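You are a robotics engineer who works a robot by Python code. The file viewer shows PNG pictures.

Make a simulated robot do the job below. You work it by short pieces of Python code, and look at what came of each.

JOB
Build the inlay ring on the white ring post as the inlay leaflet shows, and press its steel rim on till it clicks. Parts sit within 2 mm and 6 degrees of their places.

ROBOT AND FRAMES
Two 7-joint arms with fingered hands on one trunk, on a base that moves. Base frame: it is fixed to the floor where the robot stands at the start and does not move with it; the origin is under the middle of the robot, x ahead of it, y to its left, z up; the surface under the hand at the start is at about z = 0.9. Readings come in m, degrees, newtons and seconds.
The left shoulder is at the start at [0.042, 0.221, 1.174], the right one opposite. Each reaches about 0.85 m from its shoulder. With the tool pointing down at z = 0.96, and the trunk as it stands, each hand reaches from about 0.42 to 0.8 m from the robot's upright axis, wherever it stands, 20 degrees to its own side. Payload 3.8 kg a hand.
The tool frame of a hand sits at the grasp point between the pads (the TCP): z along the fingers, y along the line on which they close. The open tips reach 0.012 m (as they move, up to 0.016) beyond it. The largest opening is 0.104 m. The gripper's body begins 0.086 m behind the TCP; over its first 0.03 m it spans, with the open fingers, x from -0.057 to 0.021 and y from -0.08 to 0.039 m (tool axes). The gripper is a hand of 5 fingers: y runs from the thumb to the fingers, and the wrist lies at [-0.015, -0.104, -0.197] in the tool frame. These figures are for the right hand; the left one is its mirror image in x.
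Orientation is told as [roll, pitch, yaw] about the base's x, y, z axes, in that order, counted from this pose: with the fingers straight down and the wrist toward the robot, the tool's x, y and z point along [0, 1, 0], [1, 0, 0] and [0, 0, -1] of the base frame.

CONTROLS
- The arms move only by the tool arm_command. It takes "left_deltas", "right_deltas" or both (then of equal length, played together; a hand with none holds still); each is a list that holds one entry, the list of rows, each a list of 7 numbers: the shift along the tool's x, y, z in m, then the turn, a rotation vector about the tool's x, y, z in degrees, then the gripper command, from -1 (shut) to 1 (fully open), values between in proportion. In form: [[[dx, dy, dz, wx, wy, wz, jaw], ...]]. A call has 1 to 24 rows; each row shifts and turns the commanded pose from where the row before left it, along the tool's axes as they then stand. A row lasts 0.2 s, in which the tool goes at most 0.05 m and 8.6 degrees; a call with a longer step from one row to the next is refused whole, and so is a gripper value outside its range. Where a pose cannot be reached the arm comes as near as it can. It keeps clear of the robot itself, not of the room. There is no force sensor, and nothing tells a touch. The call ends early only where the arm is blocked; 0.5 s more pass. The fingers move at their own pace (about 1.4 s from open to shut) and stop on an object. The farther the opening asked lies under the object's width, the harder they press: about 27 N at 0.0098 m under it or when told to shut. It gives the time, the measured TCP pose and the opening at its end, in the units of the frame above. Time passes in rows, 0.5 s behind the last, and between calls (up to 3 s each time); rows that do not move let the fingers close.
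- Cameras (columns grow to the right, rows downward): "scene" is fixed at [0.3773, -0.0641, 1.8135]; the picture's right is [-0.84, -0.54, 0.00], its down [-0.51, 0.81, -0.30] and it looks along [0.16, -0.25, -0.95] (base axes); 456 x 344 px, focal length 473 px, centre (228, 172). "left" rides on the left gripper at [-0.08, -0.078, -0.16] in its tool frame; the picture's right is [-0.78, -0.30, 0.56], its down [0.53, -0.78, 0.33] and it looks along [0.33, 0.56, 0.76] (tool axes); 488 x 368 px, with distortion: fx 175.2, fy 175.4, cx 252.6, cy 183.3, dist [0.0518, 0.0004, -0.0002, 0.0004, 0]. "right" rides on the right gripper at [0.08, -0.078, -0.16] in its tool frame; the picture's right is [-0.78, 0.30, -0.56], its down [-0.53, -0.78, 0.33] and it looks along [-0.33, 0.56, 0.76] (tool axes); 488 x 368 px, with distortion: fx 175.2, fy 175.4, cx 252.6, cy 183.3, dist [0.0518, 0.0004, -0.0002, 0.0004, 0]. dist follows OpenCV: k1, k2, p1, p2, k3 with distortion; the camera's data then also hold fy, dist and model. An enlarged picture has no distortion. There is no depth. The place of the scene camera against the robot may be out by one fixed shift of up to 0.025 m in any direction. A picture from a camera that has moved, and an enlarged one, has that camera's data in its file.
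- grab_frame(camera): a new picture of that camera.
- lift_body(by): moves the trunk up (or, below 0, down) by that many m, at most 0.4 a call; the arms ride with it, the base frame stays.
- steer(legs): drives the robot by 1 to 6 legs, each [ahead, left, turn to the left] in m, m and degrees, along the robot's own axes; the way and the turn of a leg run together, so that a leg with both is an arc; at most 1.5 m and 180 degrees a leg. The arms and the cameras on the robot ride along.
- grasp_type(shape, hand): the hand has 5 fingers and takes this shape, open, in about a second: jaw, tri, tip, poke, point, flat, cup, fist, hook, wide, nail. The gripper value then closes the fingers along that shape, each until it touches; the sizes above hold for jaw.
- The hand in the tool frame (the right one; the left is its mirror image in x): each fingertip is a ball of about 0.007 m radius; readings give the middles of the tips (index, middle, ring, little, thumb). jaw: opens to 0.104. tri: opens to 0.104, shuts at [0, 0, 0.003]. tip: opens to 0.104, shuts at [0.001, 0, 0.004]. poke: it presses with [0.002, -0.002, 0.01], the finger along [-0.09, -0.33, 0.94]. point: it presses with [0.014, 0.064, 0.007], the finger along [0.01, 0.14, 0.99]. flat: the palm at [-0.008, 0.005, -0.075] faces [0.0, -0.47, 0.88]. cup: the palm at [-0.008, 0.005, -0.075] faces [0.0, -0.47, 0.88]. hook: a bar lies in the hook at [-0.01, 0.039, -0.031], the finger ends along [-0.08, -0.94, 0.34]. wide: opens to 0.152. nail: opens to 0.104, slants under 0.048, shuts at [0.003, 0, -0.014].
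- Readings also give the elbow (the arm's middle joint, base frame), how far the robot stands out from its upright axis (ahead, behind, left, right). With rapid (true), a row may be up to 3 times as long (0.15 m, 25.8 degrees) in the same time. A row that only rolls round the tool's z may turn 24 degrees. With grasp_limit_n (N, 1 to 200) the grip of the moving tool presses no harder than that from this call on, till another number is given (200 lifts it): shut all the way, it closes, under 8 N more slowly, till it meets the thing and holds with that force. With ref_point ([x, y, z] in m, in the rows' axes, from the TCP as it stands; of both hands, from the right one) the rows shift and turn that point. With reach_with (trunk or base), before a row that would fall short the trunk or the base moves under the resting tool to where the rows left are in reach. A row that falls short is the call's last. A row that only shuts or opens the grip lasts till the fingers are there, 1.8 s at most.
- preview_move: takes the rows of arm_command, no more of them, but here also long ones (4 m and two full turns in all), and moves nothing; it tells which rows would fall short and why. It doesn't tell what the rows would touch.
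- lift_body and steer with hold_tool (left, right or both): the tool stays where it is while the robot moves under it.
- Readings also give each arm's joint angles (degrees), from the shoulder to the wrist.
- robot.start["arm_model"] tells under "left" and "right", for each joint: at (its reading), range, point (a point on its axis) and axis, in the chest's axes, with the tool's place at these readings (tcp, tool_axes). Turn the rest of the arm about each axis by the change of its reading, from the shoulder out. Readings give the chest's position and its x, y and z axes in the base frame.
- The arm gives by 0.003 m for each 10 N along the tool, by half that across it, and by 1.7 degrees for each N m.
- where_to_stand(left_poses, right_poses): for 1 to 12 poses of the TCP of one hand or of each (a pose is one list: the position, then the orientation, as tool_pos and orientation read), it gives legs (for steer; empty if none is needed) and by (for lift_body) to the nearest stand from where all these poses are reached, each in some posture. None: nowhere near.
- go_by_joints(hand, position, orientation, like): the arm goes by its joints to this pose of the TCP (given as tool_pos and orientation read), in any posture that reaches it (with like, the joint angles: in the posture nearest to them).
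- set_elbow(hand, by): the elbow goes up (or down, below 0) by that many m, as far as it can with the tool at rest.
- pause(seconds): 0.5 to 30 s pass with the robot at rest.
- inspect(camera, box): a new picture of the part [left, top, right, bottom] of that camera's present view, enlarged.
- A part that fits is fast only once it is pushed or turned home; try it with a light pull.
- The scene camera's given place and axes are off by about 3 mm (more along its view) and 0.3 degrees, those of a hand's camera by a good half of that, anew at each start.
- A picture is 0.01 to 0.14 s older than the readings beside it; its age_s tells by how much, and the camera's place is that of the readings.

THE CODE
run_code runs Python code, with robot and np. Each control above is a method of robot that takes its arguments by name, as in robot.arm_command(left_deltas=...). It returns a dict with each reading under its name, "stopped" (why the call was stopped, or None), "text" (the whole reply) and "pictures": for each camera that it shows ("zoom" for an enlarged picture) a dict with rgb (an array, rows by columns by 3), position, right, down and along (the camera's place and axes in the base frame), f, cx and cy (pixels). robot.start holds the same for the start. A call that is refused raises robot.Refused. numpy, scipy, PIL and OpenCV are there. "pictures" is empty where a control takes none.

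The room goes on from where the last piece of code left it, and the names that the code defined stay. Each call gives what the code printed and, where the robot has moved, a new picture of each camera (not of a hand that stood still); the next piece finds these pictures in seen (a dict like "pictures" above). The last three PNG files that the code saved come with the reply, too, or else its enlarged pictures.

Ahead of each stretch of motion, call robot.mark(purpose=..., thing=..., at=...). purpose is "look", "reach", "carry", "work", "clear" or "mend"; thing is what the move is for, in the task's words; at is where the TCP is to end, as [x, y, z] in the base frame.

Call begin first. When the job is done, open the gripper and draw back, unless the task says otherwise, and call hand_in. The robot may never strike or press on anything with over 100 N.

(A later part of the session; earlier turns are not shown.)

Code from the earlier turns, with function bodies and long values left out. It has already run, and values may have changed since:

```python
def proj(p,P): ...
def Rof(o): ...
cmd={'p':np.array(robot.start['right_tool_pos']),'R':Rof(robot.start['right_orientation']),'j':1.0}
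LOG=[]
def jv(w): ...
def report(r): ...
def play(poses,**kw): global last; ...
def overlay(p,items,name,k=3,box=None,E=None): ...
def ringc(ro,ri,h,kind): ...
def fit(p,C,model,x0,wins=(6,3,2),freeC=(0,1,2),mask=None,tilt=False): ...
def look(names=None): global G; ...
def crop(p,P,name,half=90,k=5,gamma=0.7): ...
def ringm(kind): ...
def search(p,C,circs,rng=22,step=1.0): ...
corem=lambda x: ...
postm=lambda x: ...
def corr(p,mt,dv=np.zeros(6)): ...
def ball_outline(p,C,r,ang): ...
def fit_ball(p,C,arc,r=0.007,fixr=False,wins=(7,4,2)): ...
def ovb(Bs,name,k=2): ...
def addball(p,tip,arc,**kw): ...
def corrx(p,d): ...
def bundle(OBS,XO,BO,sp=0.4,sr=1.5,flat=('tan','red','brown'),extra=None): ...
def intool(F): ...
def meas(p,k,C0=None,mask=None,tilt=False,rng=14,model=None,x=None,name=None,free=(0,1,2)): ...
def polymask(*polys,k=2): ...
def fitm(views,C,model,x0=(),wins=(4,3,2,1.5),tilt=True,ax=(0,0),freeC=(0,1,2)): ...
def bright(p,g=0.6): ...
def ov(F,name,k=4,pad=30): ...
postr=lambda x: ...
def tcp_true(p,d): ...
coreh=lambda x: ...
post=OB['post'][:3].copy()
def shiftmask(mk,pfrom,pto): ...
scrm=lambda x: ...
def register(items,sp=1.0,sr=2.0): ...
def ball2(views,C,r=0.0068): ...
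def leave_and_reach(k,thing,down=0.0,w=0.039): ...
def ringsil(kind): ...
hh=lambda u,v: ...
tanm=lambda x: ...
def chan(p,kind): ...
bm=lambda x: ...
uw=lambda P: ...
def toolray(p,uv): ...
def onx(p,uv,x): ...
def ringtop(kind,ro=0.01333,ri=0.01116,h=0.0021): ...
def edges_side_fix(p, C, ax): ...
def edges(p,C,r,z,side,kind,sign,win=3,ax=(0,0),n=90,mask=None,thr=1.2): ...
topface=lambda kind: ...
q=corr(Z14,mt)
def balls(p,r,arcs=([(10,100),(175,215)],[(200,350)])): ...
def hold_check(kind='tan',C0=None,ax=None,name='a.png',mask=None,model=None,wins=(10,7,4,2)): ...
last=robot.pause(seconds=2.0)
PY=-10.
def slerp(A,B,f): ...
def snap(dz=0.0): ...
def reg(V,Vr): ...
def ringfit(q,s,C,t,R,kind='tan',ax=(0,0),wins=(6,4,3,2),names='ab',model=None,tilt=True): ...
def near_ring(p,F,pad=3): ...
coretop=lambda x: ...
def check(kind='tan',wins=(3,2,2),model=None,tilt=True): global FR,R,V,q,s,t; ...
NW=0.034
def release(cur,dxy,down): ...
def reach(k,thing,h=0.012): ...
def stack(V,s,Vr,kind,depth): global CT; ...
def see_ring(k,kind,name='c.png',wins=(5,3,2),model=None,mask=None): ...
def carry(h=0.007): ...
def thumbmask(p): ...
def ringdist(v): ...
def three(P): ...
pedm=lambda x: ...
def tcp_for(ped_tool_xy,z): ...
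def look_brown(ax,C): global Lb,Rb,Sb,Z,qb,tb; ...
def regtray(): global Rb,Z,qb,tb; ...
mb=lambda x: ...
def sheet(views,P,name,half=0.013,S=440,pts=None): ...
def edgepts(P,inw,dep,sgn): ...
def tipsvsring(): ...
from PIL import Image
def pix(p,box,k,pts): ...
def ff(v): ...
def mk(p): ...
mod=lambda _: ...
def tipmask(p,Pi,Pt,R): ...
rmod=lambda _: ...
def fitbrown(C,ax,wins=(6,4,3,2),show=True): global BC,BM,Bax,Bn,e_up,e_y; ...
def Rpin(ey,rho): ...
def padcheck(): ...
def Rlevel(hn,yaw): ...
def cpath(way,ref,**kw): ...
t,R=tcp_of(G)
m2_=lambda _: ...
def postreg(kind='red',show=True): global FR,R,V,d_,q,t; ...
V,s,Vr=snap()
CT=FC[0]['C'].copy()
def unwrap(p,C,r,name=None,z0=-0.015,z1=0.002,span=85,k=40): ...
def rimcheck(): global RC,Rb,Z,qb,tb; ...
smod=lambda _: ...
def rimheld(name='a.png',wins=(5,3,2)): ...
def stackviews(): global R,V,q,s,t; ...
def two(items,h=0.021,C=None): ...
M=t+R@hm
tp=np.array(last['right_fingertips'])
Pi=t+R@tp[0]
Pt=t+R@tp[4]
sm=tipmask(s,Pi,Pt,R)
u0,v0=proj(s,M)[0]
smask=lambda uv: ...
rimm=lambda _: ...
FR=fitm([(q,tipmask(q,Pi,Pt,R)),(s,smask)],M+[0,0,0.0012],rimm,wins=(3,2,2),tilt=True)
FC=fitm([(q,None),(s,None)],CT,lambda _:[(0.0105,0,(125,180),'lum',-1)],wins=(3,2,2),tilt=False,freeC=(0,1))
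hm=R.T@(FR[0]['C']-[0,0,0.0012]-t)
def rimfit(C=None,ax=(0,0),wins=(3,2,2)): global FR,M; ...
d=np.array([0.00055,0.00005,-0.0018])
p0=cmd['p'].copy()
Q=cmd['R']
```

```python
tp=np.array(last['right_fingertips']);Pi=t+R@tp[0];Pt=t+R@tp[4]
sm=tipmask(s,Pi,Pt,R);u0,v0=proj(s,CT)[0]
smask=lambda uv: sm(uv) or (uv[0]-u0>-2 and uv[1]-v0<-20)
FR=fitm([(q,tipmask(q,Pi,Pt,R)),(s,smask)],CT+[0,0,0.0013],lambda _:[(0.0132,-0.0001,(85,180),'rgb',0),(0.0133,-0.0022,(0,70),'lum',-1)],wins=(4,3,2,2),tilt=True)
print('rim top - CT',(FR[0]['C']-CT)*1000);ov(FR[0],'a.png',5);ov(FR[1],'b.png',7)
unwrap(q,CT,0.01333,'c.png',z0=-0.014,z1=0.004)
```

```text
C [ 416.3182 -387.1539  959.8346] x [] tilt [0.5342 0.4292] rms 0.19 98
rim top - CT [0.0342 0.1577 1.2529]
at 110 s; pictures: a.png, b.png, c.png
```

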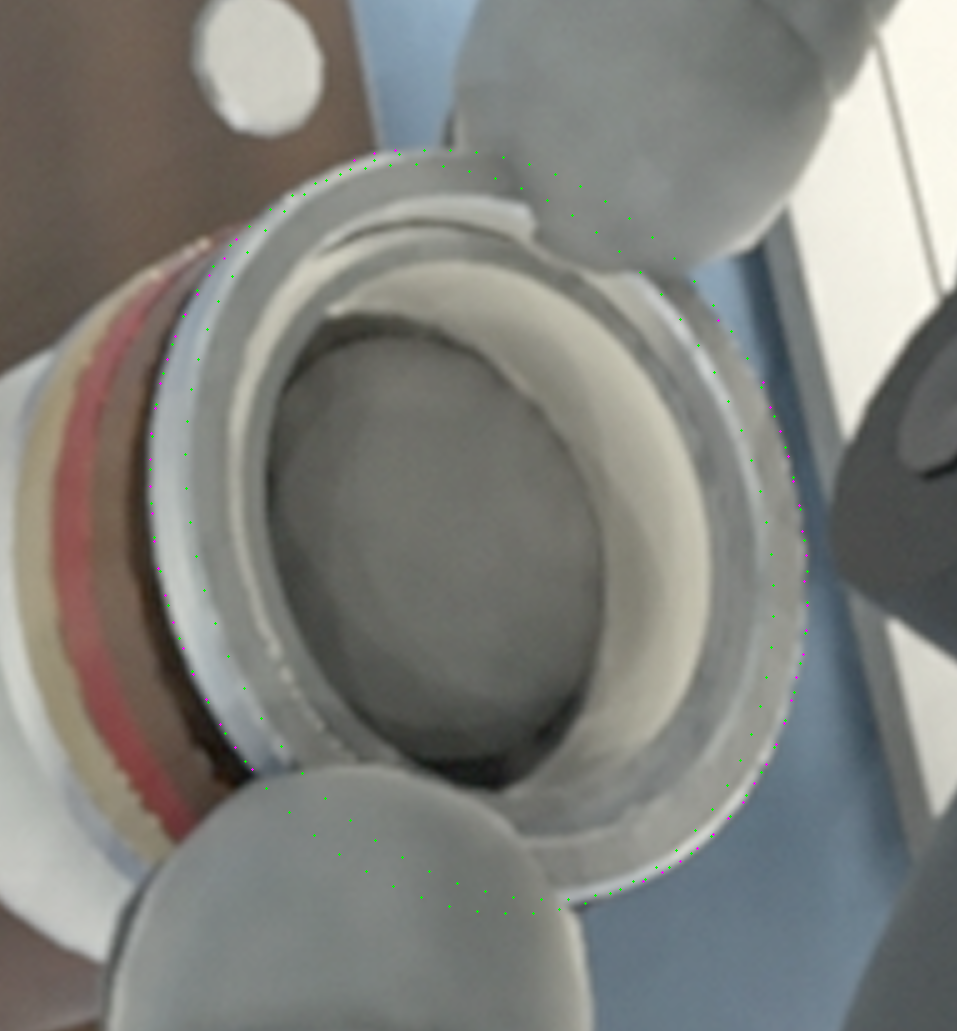

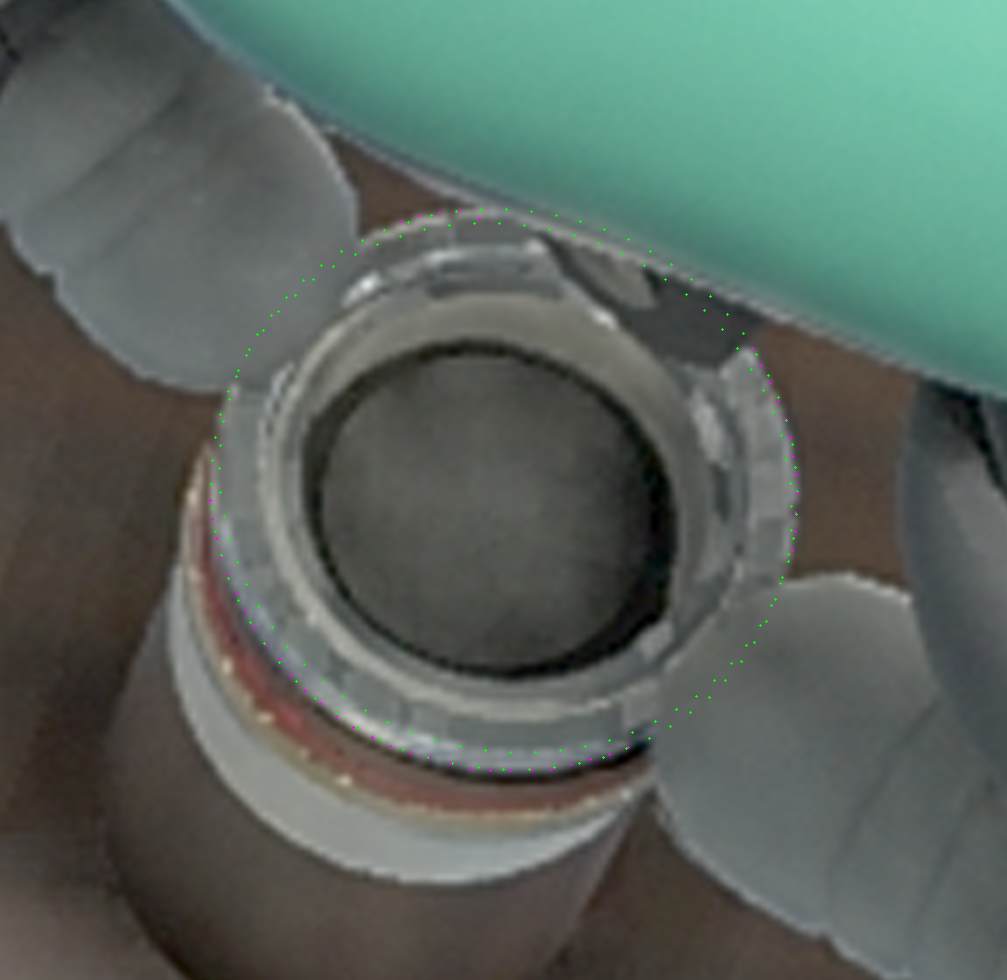

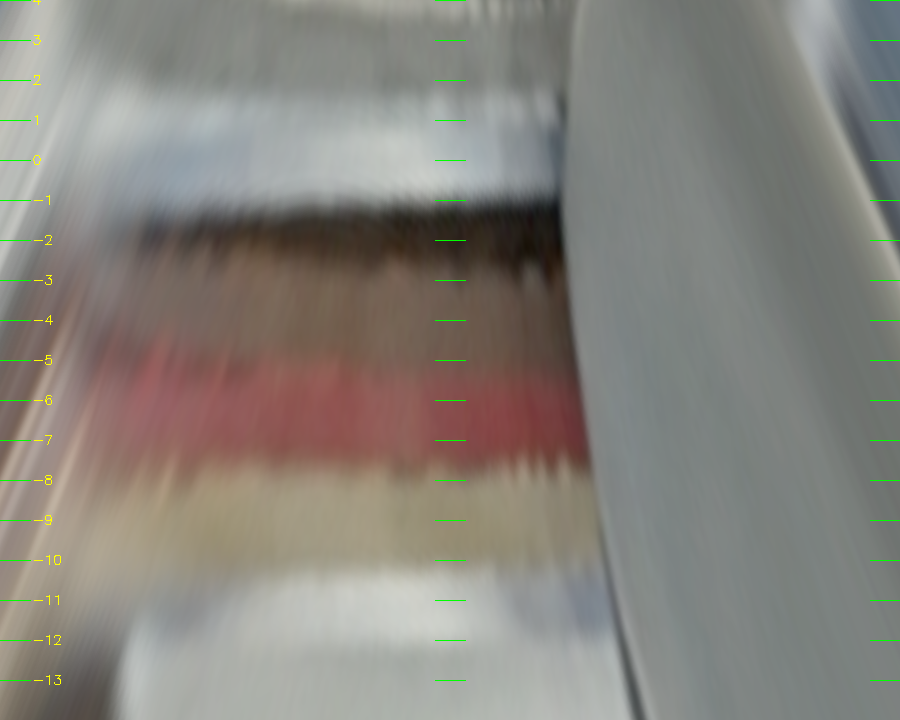

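```python
for c,r in LOG:
    if r.get('right_shape')=='tri': print(r['time_s'],round((c['j']+1)*52,1),r['right_width'],np.round(np.array(r['right_fingertips'])*1000,1).tolist())
p1=cmd['p'].copy();Q=cmd['R'];Qe=Rof([0,0,PY])
e=np.array([CT[0]-0.0009,CT[1]+0.0007,0.979])
robot.mark(purpose='clear',thing='steel rim',at=[float(x) for x in e])
ps=[(p1,Q,jv(NW)),(p1+[0,0,0.004],Q,jv(NW)),(p1+[0,0,0.013],Q,jv(0.038)),(0.3*p1+0.7*e,slerp(Q,Qe,0.6),jv(0.043)),(e,Qe,jv(0.047))]
r=play(ps)
robot.mark(purpose='reach',thing='steel rim',at=[float(x) for x in e])
r=robot.grasp_type(shape='tri',hand='right');last=r;cmd['j']=1.0;report(r)
```

```text
3.0 50.0 0.0496 [[8.4, 32.0, 4.3], [-8.7, 31.3, 3.1], [-25.1, -6.8, -56.3], [-36.6, -8.0, -61.9], [0.1, -30.4, 3.0]]
4.5 36.0 0.034 [[9.5, 23.9, 3.2], [-8.7, 23.6, 3.2], [-24.7, -6.9, -55.4], [-36.6, -8.0, -61.9], [0.1, -24.2, 2.7]]
5.8 36.0 0.0355 [[9.5, 23.9, 3.2], [-8.4, 24.8, 3.4], [-24.7, -6.9, -55.4], [-36.6, -8.0, -61.9], [0.4, -26.1, 3.4]]
7.9 0 0.0173 [[7.7, 14.1, 3.7], [-9.3, 16.1, 3.5], [-25.2, -6.7, -58.7], [-36.3, -7.3, -65.5], [0.2, -16.2, 2.6]]
10.7 0 0.0157 [[7.8, 12.5, 3.6], [-9.6, 15.2, 4.0], [-25.8, -4.0, -64.9], [-36.7, -4.9, -70.5], [0.2, -16.2, 2.6]]
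11.9 0 0.0171 [[7.8, 12.5, 3.6], [-9.6, 15.2, 4.0], [-25.2, -4.2, -65.7], [-36.8, -5.6, -70.7], [-0.2, -16.4, 2.4]]
13.6 0 0.0172 [[8.8, 12.6, 3.9], [-9.6, 15.2, 4.0], [-25.2, -4.2, -65.7], [-36.8, -5.6, -70.7], [-1.3, -16.5, 1.7]]
15.8 39.0 0.0393 [[9.1, 26.9, 4.1], [-9.5, 26.0, 4.1], [-25.3, -6.1, -55.8], [-37.1, -8.5, -61.0], [0.4, -27.2, 3.3]]
18.6 39.0 0.0395 [[9.1, 26.9, 4.1], [-9.5, 26.0, 4.1], [-24.5, -7.1, -55.1], [-35.7, -8.3, -62.3], [0.4, -27.2, 3.3]]
19.7 36.0 0.0369 [[9.4, 24.7, 3.8], [-8.3, 24.9, 3.7], [-24.5, -7.1, -55.1], [-36.2, -7.6, -61.6], [0.2, -25.7, 2.7]]
21.4 0 0.0192 [[9.4, 16.3, 3.9], [-8.1, 16.1, 3.9], [-25.3, -7.7, -59.7], [-36.0, -7.4, -64.9], [1.1, -20.6, 3.3]]
25.3 0 0.0001 [[8.1, 3.3, 3.8], [-8.2, 3.2, 3.4], [-24.6, -7.4, -59.4], [-36.9, -7.3, -66.1], [-0.1, -6.8, 2.5]]
t 113.1 stopped None pos [0.416, -0.3867, 0.9793] ori [0.1, -0.2, -9.8] w 0.047
 meas-cmd mm [ 0.616  -0.0884  0.3   ] cmd [ 0.4154 -0.3866  0.979 ]
 tips [[0.0015, 0.031, -0.0143], [-0.0084, -0.0043, -0.0473], [-0.0254, -0.0071, -0.0559], [-0.0377, -0.0076, -0.0621], [0.0013, -0.0314, -0.016]]
 joints [39.4, 111.2, -40.1, 130.9, 71.1, -47.2, 51.4] chest [0.0021, -0.0012, 1.1777] base [-0.0033, -0.0012, -0.0]
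t 114.0 stopped None pos [0.4161, -0.3866, 0.9792] ori [0.1, -0.2, -9.8] w 0.0993
 meas-cmd mm [0.716  0.0116 0.2   ] cmd [ 0.4154 -0.3866  0.979 ]
 tips [[0.0066, 0.0536, 0.0036], [-0.01, 0.0538, 0.0038], [-0.0254, -0.0071, -0.0559], [-0.0377, -0.0076, -0.0621], [0.0005, -0.0587, 0.002]]
 joints [39.4, 111.2, -40.1, 130.9, 71.0, -47.2, 51.5] chest [0.0021, -0.0011, 1.1777] base [-0.0033, -0.0012, -0.0]
at 114 s; pictures: scene, right
```

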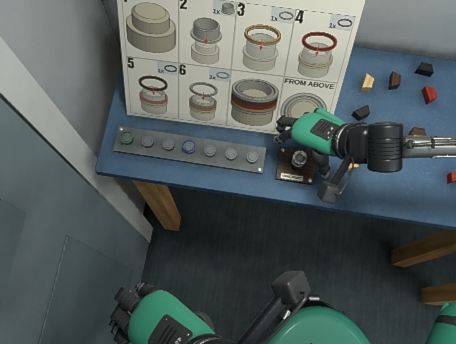

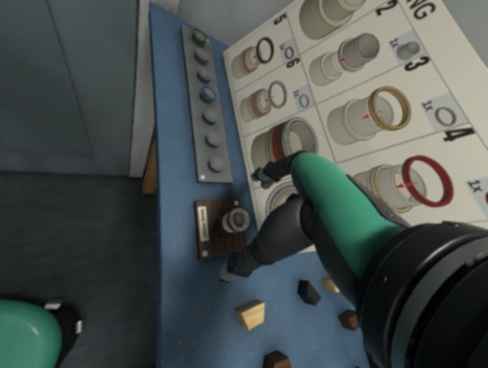

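```python
TP=np.array([0.0,0.0016,0.0105]);RT=FR[0]['C'].copy()
Qe=Rof([0,0,PY]);e=RT+[0,0,0.002]-Qe@TP-np.array([0.0008,-0.0005,0.001]);p0=cmd['p'].copy()
robot.mark(purpose='reach',thing='steel rim',at=[float(x) for x in e])
ws=[0.085,0.068,0.051,0.034,0.018,0.008,0.008,0.008];fs=[0,0,0.05,0.15,0.3,0.55,0.85,1]
r=play([(p0+f*(e-p0),Qe,jv(w)) for w,f in zip(ws,fs)],grasp_limit_n=200)
def tricheck():
    global TPs
    stackviews();tp=np.array(last['right_fingertips'])
    TPs=[t+R@tp[i] for i in (0,1,4)]
    for nm,P,rr in zip(('index','middle','thumb'),TPs,(6.85,6.85,7.7)):
        d=(P-CT)*1000;print(nm,'xy',d[:2],'r',round(np.linalg.norm(d[:2]),2),'bottom over sleeve top',round(d[2]-rr,2))
    two([(CT,0.0132,0.0012)],h=0.026)
tricheck()
```

```text
t 117.9 stopped None pos [0.4151, -0.386, 0.9721] ori [0.1, -0.2, -9.9] w 0.0083
 meas-cmd mm [1.1575 0.376  0.7654] cmd [ 0.4139 -0.3864  0.9713]
 tips [[0.0093, 0.0102, 0.0041], [-0.0089, 0.0112, 0.0034], [-0.0254, -0.0071, -0.0559], [-0.036, -0.0084, -0.0627], [-0.0003, -0.0092, 0.0022]]
 joints [39.1, 111.2, -41.1, 131.2, 69.5, -46.3, 52.6] chest [0.0021, -0.0011, 1.1777] base [-0.0033, -0.0012, -0.0]
settled [ 0.4147 -0.3867  0.9719] [ 0.0759  0.0594 -9.9753] minus cmd [ 0.7268 -0.3597  0.6139]
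view err [-0.1861 -0.1411  0.7199  1.0214 -1.9908 -0.2996] rms [(0.14, 35), (0.28, 59), (0.31, 152), (0.66, 134)]
true tcp [ 414.4833 -386.8768  972.6684] [ 0.5407 -0.5008  1.3338] [ 0.1533 -0.0428 -9.9925]
index xy [9.8631 7.834 ] r 12.6 bottom over sleeve top 3.17
middle xy [  7.6891 -10.2651] r 12.83 bottom over sleeve top 3.82
thumb xy [-10.9106   1.7412] r 11.05 bottom over sleeve top 4.18
at 118 s; pictures: scene, right, a.png, b.png
```

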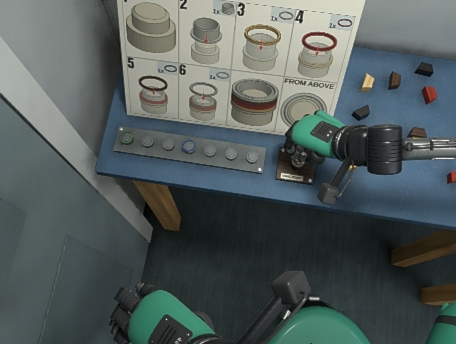

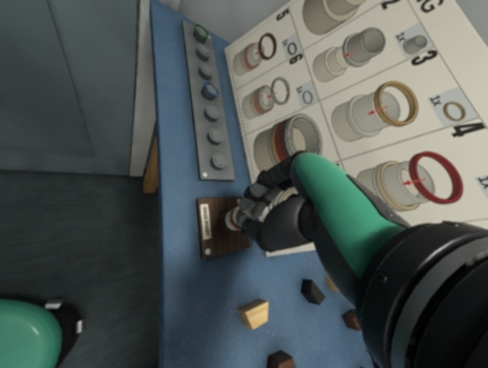

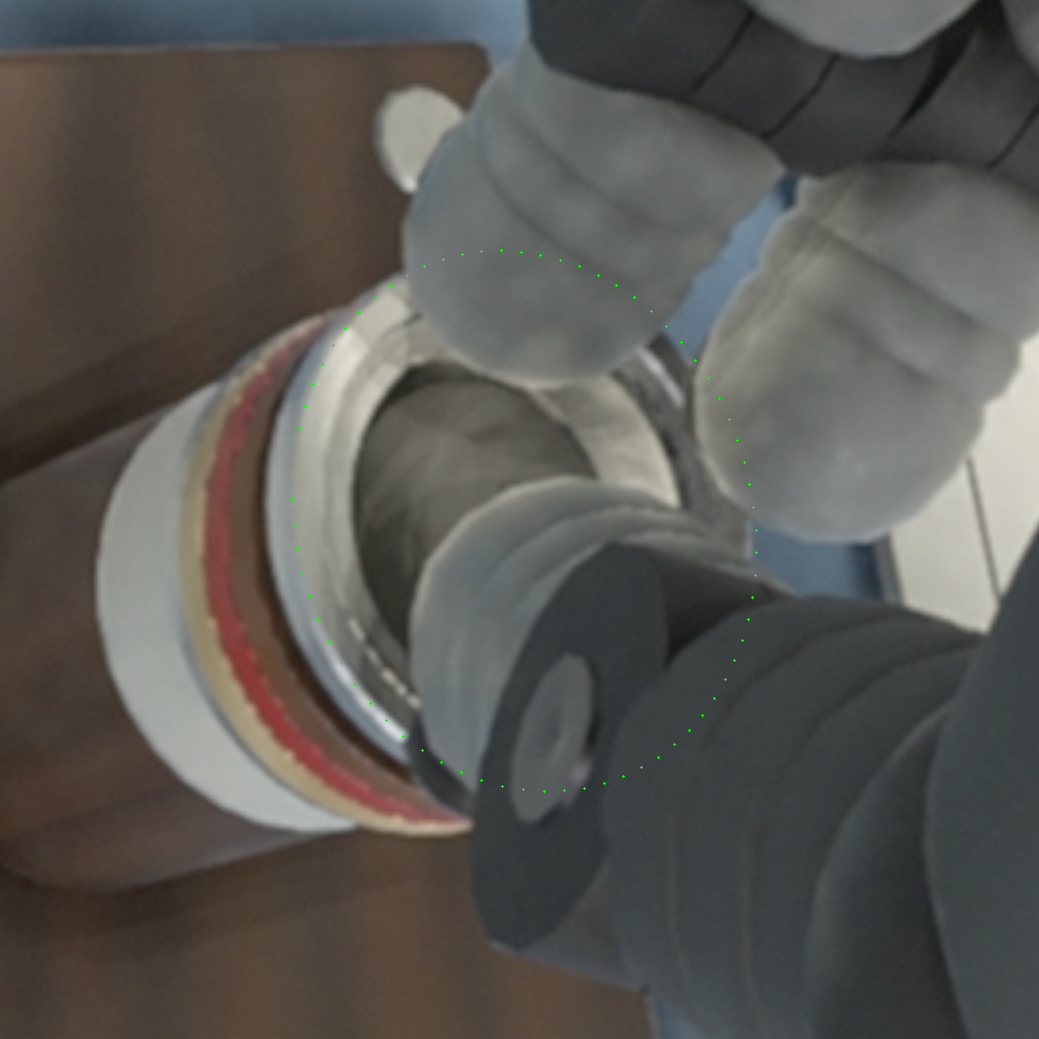

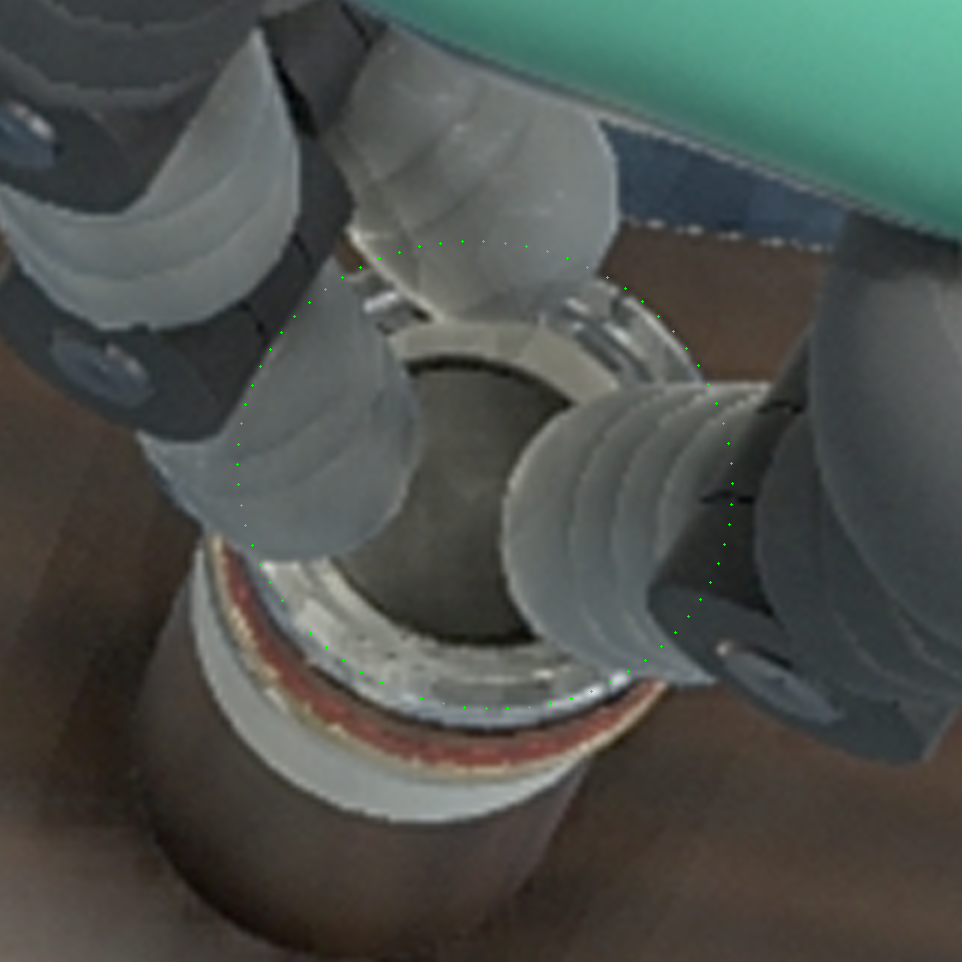

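```python
Q=cmd['R'];p0=cmd['p']+Q@np.array([0,-0.0006,0]);j=jv(0.0115)
robot.mark(purpose='work',thing='steel rim',at=[float(x) for x in p0-[0,0,0.009]])
r=play([(p0-[0,0,h],Q,j) for h in (0.0005,0.002,0.0035,0.005,0.0065,0.008,0.009)])
tricheck();unwrap(q,CT,0.01333,'c.png',z0=-0.014,z1=0.004)
```

```text
t 119.6 stopped None pos [0.4154, -0.386, 0.9688] ori [0.0, -0.4, -9.7] w 0.0114
 meas-cmd mm [2.0483 0.2718 6.4654] cmd [ 0.4134 -0.3863  0.9623]
 tips [[0.0089, 0.0123, 0.0039], [-0.0086, 0.0122, 0.0028], [-0.0252, -0.0067, -0.0551], [-0.0368, -0.0084, -0.062], [-0.0003, -0.0148, 0.0034]]
 joints [38.7, 111.0, -41.7, 131.3, 67.8, -45.7, 53.5] chest [0.0017, -0.0007, 1.1778] base [-0.0033, -0.0012, -0.0]
settled [ 0.4143 -0.3869  0.9687] [-0.1479 -0.3419 -9.9517] minus cmd [ 0.9472 -0.645   6.3824]
view err [ 0.6098 -0.345   0.2833 -0.5029 -1.3957 -0.6928] rms [(0.15, 35), (0.77, 46), (0.33, 159), (0.67, 131)]
true tcp [ 414.9086 -387.2618  969.0003] [ 1.5569 -0.99    6.6657] [-0.1625 -0.4256 -9.9913]
index xy [12.3086  6.6648] r 14.0 bottom over sleeve top -0.27
middle xy [  9.1661 -10.5478] r 13.97 bottom over sleeve top 0.88
thumb xy [-15.9794   2.3081] r 16.15 bottom over sleeve top -0.79
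at 120 s; pictures: scene, right, a.png, b.png, c.png
```

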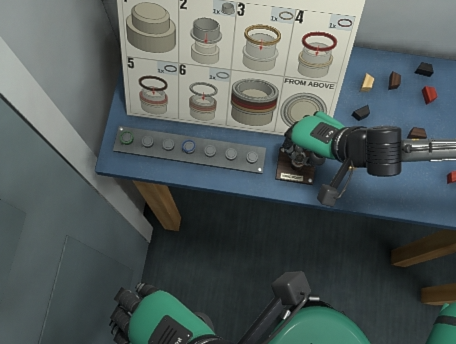

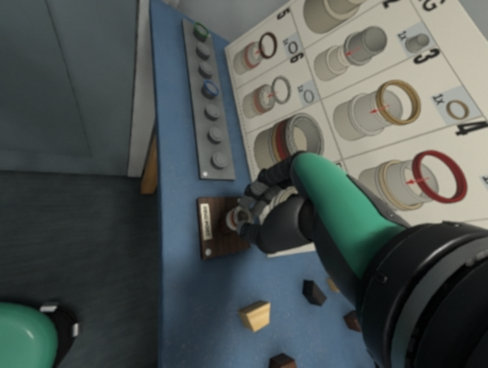

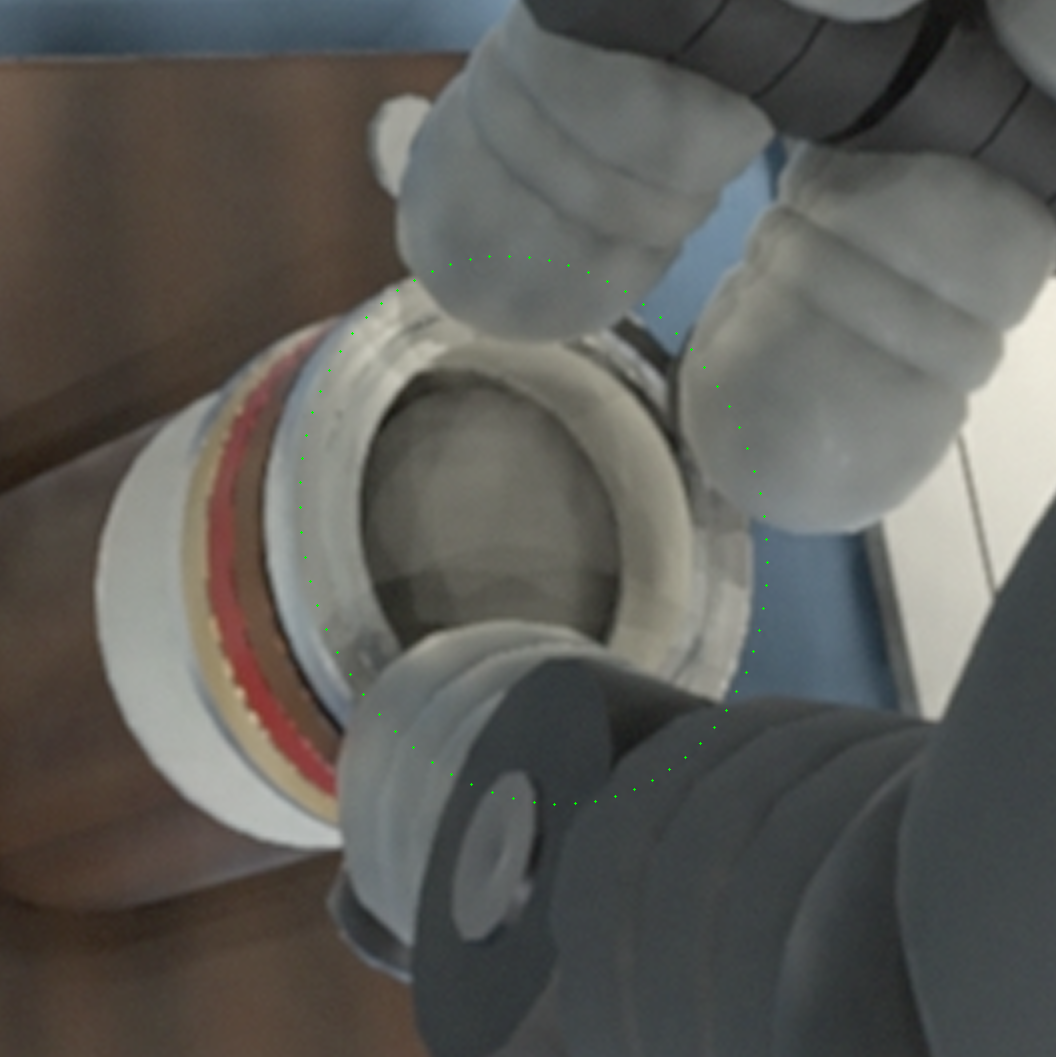

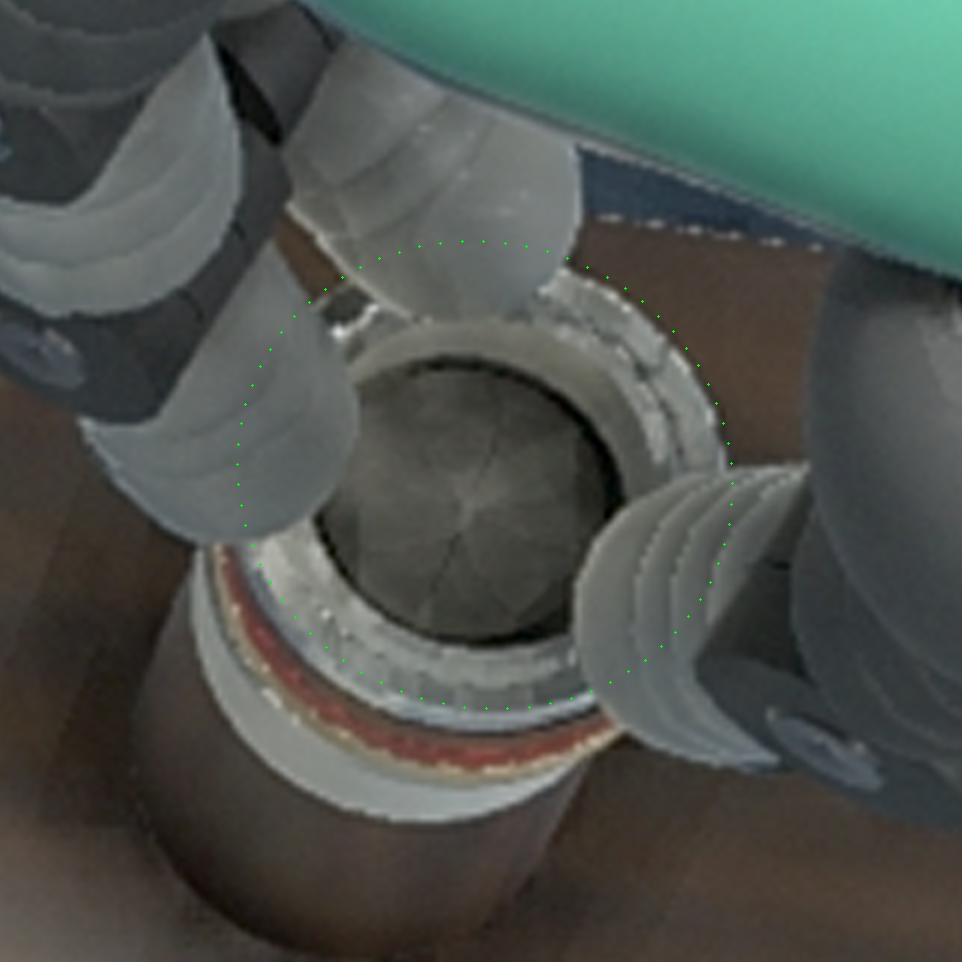

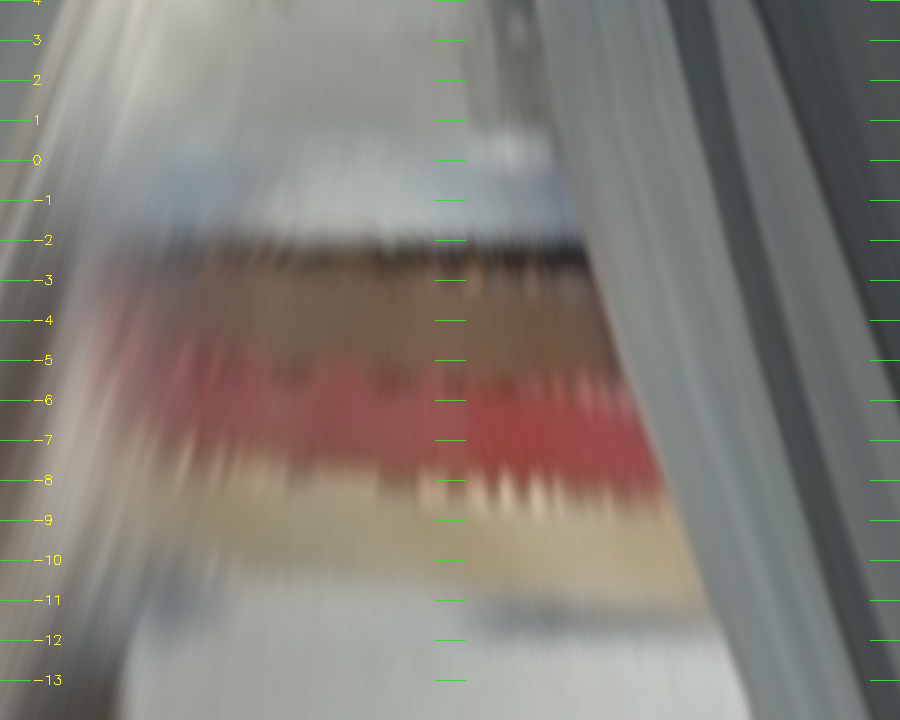

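```python
def rimz():
    tp=np.array(last['right_fingertips']);Ps=[t+R@tp[i] for i in (0,1,4)]
    def mk(p): return lambda uv: any(np.linalg.norm(uv-proj(p,c+[0,0,dz])[0])<0.0092*p['f']/np.linalg.norm(c-p['position']) for c in Ps for dz in (0,0.005,0.01))
    Fc=fitm([(q,mk(q)),(s,mk(s))],CT,lambda _:[(0.00934,0,'all','rgb',0)],wins=(3,2,2),tilt=False)
    C=Fc[0]['C']
    Fr=fitm([(q,mk(q)),(s,mk(s))],C,lambda x:[(0.0132,x[0]-0.0001,(85,180),'rgb',0),(0.0133,x[0]-0.0022,(0,70),'lum',-1)],[0.0002],wins=(3,2,2),tilt=False,freeC=())
    print('sleeve top - post',(C-post)*1000,'rim top over sleeve top',Fr[0]['x']*1000)
    return Fc,Fr
A1=rimz();U1=unwrap(q,CT,0.01333,None,z0=-0.008,z1=0.002)
p0=cmd['p'].copy();j=jv(0.0083)
robot.mark(purpose='work',thing='steel rim',at=[float(x) for x in p0-[0,0,0.0045]])
r=play([(p0-[0,0,h],Q,j) for h in (0.0015,0.003,0.0045)])
tricheck();A2=rimz();U2=unwrap(q,CT,0.01333,None,z0=-0.008,z1=0.002);Image.fromarray(np.vstack([U1,U2])).save('c.png')
```

```text
C [ 416.1984 -387.1062  958.9102] x [] tilt [0. 0.] rms 0.28 64
C [ 416.1984 -387.1062  958.9102] x [0.3011] tilt [0. 0.] rms 0.33 57
sleeve top - post [-0.4286  0.3295 12.8619] rim top over sleeve top [0.3011]
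t 120.8 stopped None pos [0.4157, -0.3854, 0.9682] ori [0.0, -0.8, -9.8] w 0.0104
 meas-cmd mm [ 2.3483  0.8718 10.3654] cmd [ 0.4134 -0.3863  0.9578]
 tips [[0.009, 0.0113, 0.0029], [-0.0085, 0.0087, 0.0025], [-0.0246, -0.0068, -0.0626], [-0.0357, -0.0084, -0.0683], [-0.0011, -0.0097, 0.0018]]
 joints [38.6, 110.8, -42.0, 131.2, 67.2, -45.4, 53.9] chest [0.0016, 0.0007, 1.1774] base [-0.0033, -0.0012, -0.0]
settled [ 0.4161 -0.3864  0.9671] [-0.051  -0.6532 -9.8617] minus cmd [ 2.792  -0.1262  9.2792]
view err [-0.8619 -0.2442  0.3323  0.2658 -2.0194 -1.3531] rms [(0.12, 35), (0.55, 44), (0.34, 152), (0.68, 126)]
true tcp [ 415.2818 -386.6423  967.4461] [ 1.9301 -0.3704  9.6115] [-0.0162 -0.7646 -9.9397]
index xy [11.7186  7.5764] r 13.95 bottom over sleeve top -0.74
middle xy [ 6.1319 -9.2111] r 11.07 bottom over sleeve top -0.37
thumb xy [-10.7221   1.2553] r 10.8 bottom over sleeve top -0.76
C [ 416.2658 -387.1933  958.5709] x [] tilt [0. 0.] rms 0.19 34
C [ 416.2658 -387.1933  958.5709] x [0.3105] tilt [0. 0.] rms 0.29 44
sleeve top - post [-0.3613  0.2424 12.5227] rim top over sleeve top [0.3105]
at 121 s; pictures: scene, a.png, b.png, c.png
```

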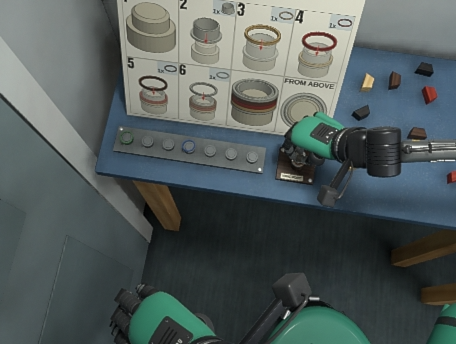

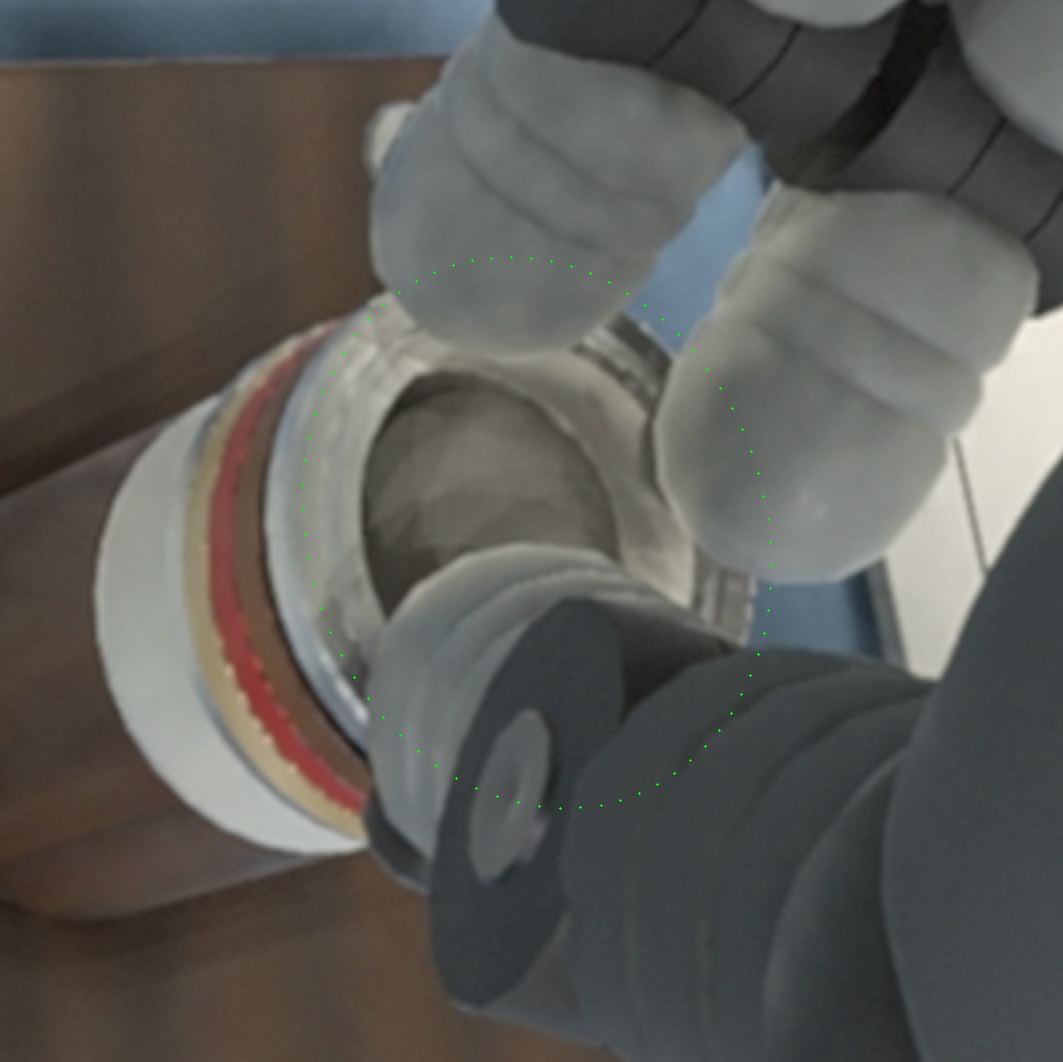

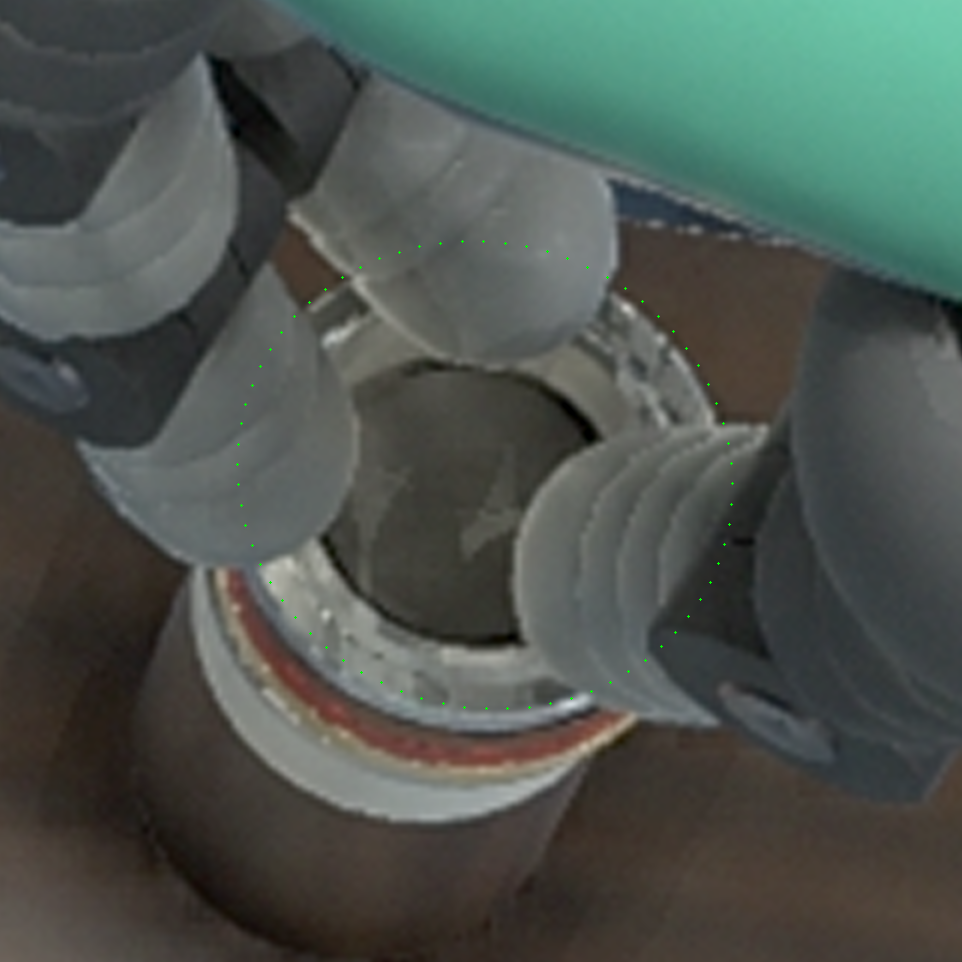

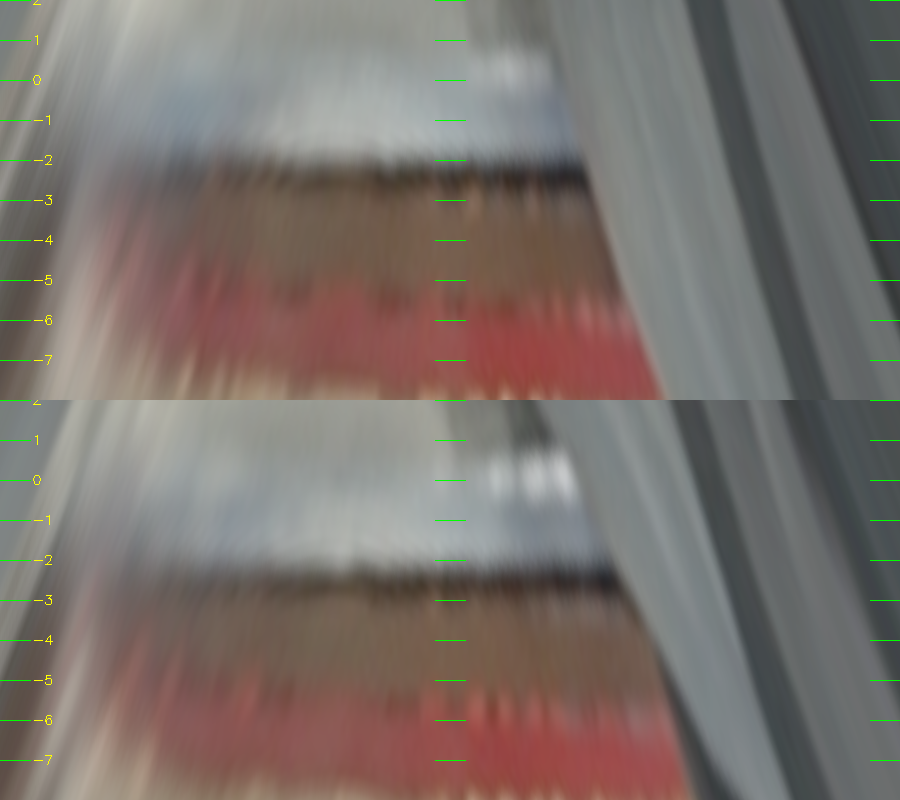

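```python
p0=cmd['p'].copy();Q=cmd['R'];j0=cmd['j']
g=CT+[0,0,-0.0006]-Q@np.array([0,0.0014,0.0034])-np.array([0.0007,-0.0005,0.0012])
top=np.array([g[0],g[1],0.9705])
robot.mark(purpose='reach',thing='steel rim',at=[float(x) for x in g])
ps=[(p0+[0,0,0.004],Q,j0),(p0+[0,0,0.009],Q,j0),(top,Q,j0),(top,Q,jv(0.033)),(top+0.35*(g-top),Q,jv(0.033)),(top+0.75*(g-top),Q,jv(0.032)),(g,Q,jv(0.030))]
r=play(ps)
tricheck();A3=rimz();U3=unwrap(q,CT,0.01333,'c.png',z0=-0.014,z1=0.004)
```

```text
t 123.3 stopped None pos [0.4153, -0.3859, 0.9622] ori [0.1, 0.0, -9.7] w 0.0303
 meas-cmd mm [1.0947 0.6685 2.0183] cmd [ 0.4142 -0.3866  0.9602]
 tips [[0.009, 0.0215, 0.0033], [-0.0089, 0.0214, 0.0043], [-0.0244, -0.0073, -0.0549], [-0.0359, -0.0086, -0.0623], [-0.0004, -0.0216, 0.0022]]
 joints [38.2, 110.2, -42.1, 130.9, 67.0, -45.6, 53.9] chest [0.0032, -0.0005, 1.1775] base [-0.0033, -0.0012, -0.0]
settled [ 0.4165 -0.3863  0.9611] [ 0.0682  0.1465 -9.8872] minus cmd [2.2638 0.2503 0.9589]
view err [-0.7422 -0.8155  0.4277  0.3217 -4.3999 -1.106 ] rms [(0.22, 31), (1.01, 64), (0.3, 156), (0.68, 124)]
true tcp [ 415.7268 -387.1337  961.5683] [ 1.5215 -0.5652  1.3866] [ 0.1297 -0.0987 -9.9506]
index xy [22.1814  5.3337] r 22.81 bottom over sleeve top -7.11
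middle xy [ 18.992  -12.2778] r 22.61 bottom over sleeve top -8.15
thumb xy [-21.8968   3.5206] r 22.18 bottom over sleeve top -6.95
C [ 416.8853 -387.1965  959.0306] x [] tilt [0. 0.] rms 0.34 162
C [ 416.8853 -387.1965  959.0306] x [0.268] tilt [0. 0.] rms 0.51 126
sleeve top - post [ 0.2582  0.2392 12.9823] rim top over sleeve top [0.268]
at 123 s; pictures: scene, right, a.png, b.png, c.png
```

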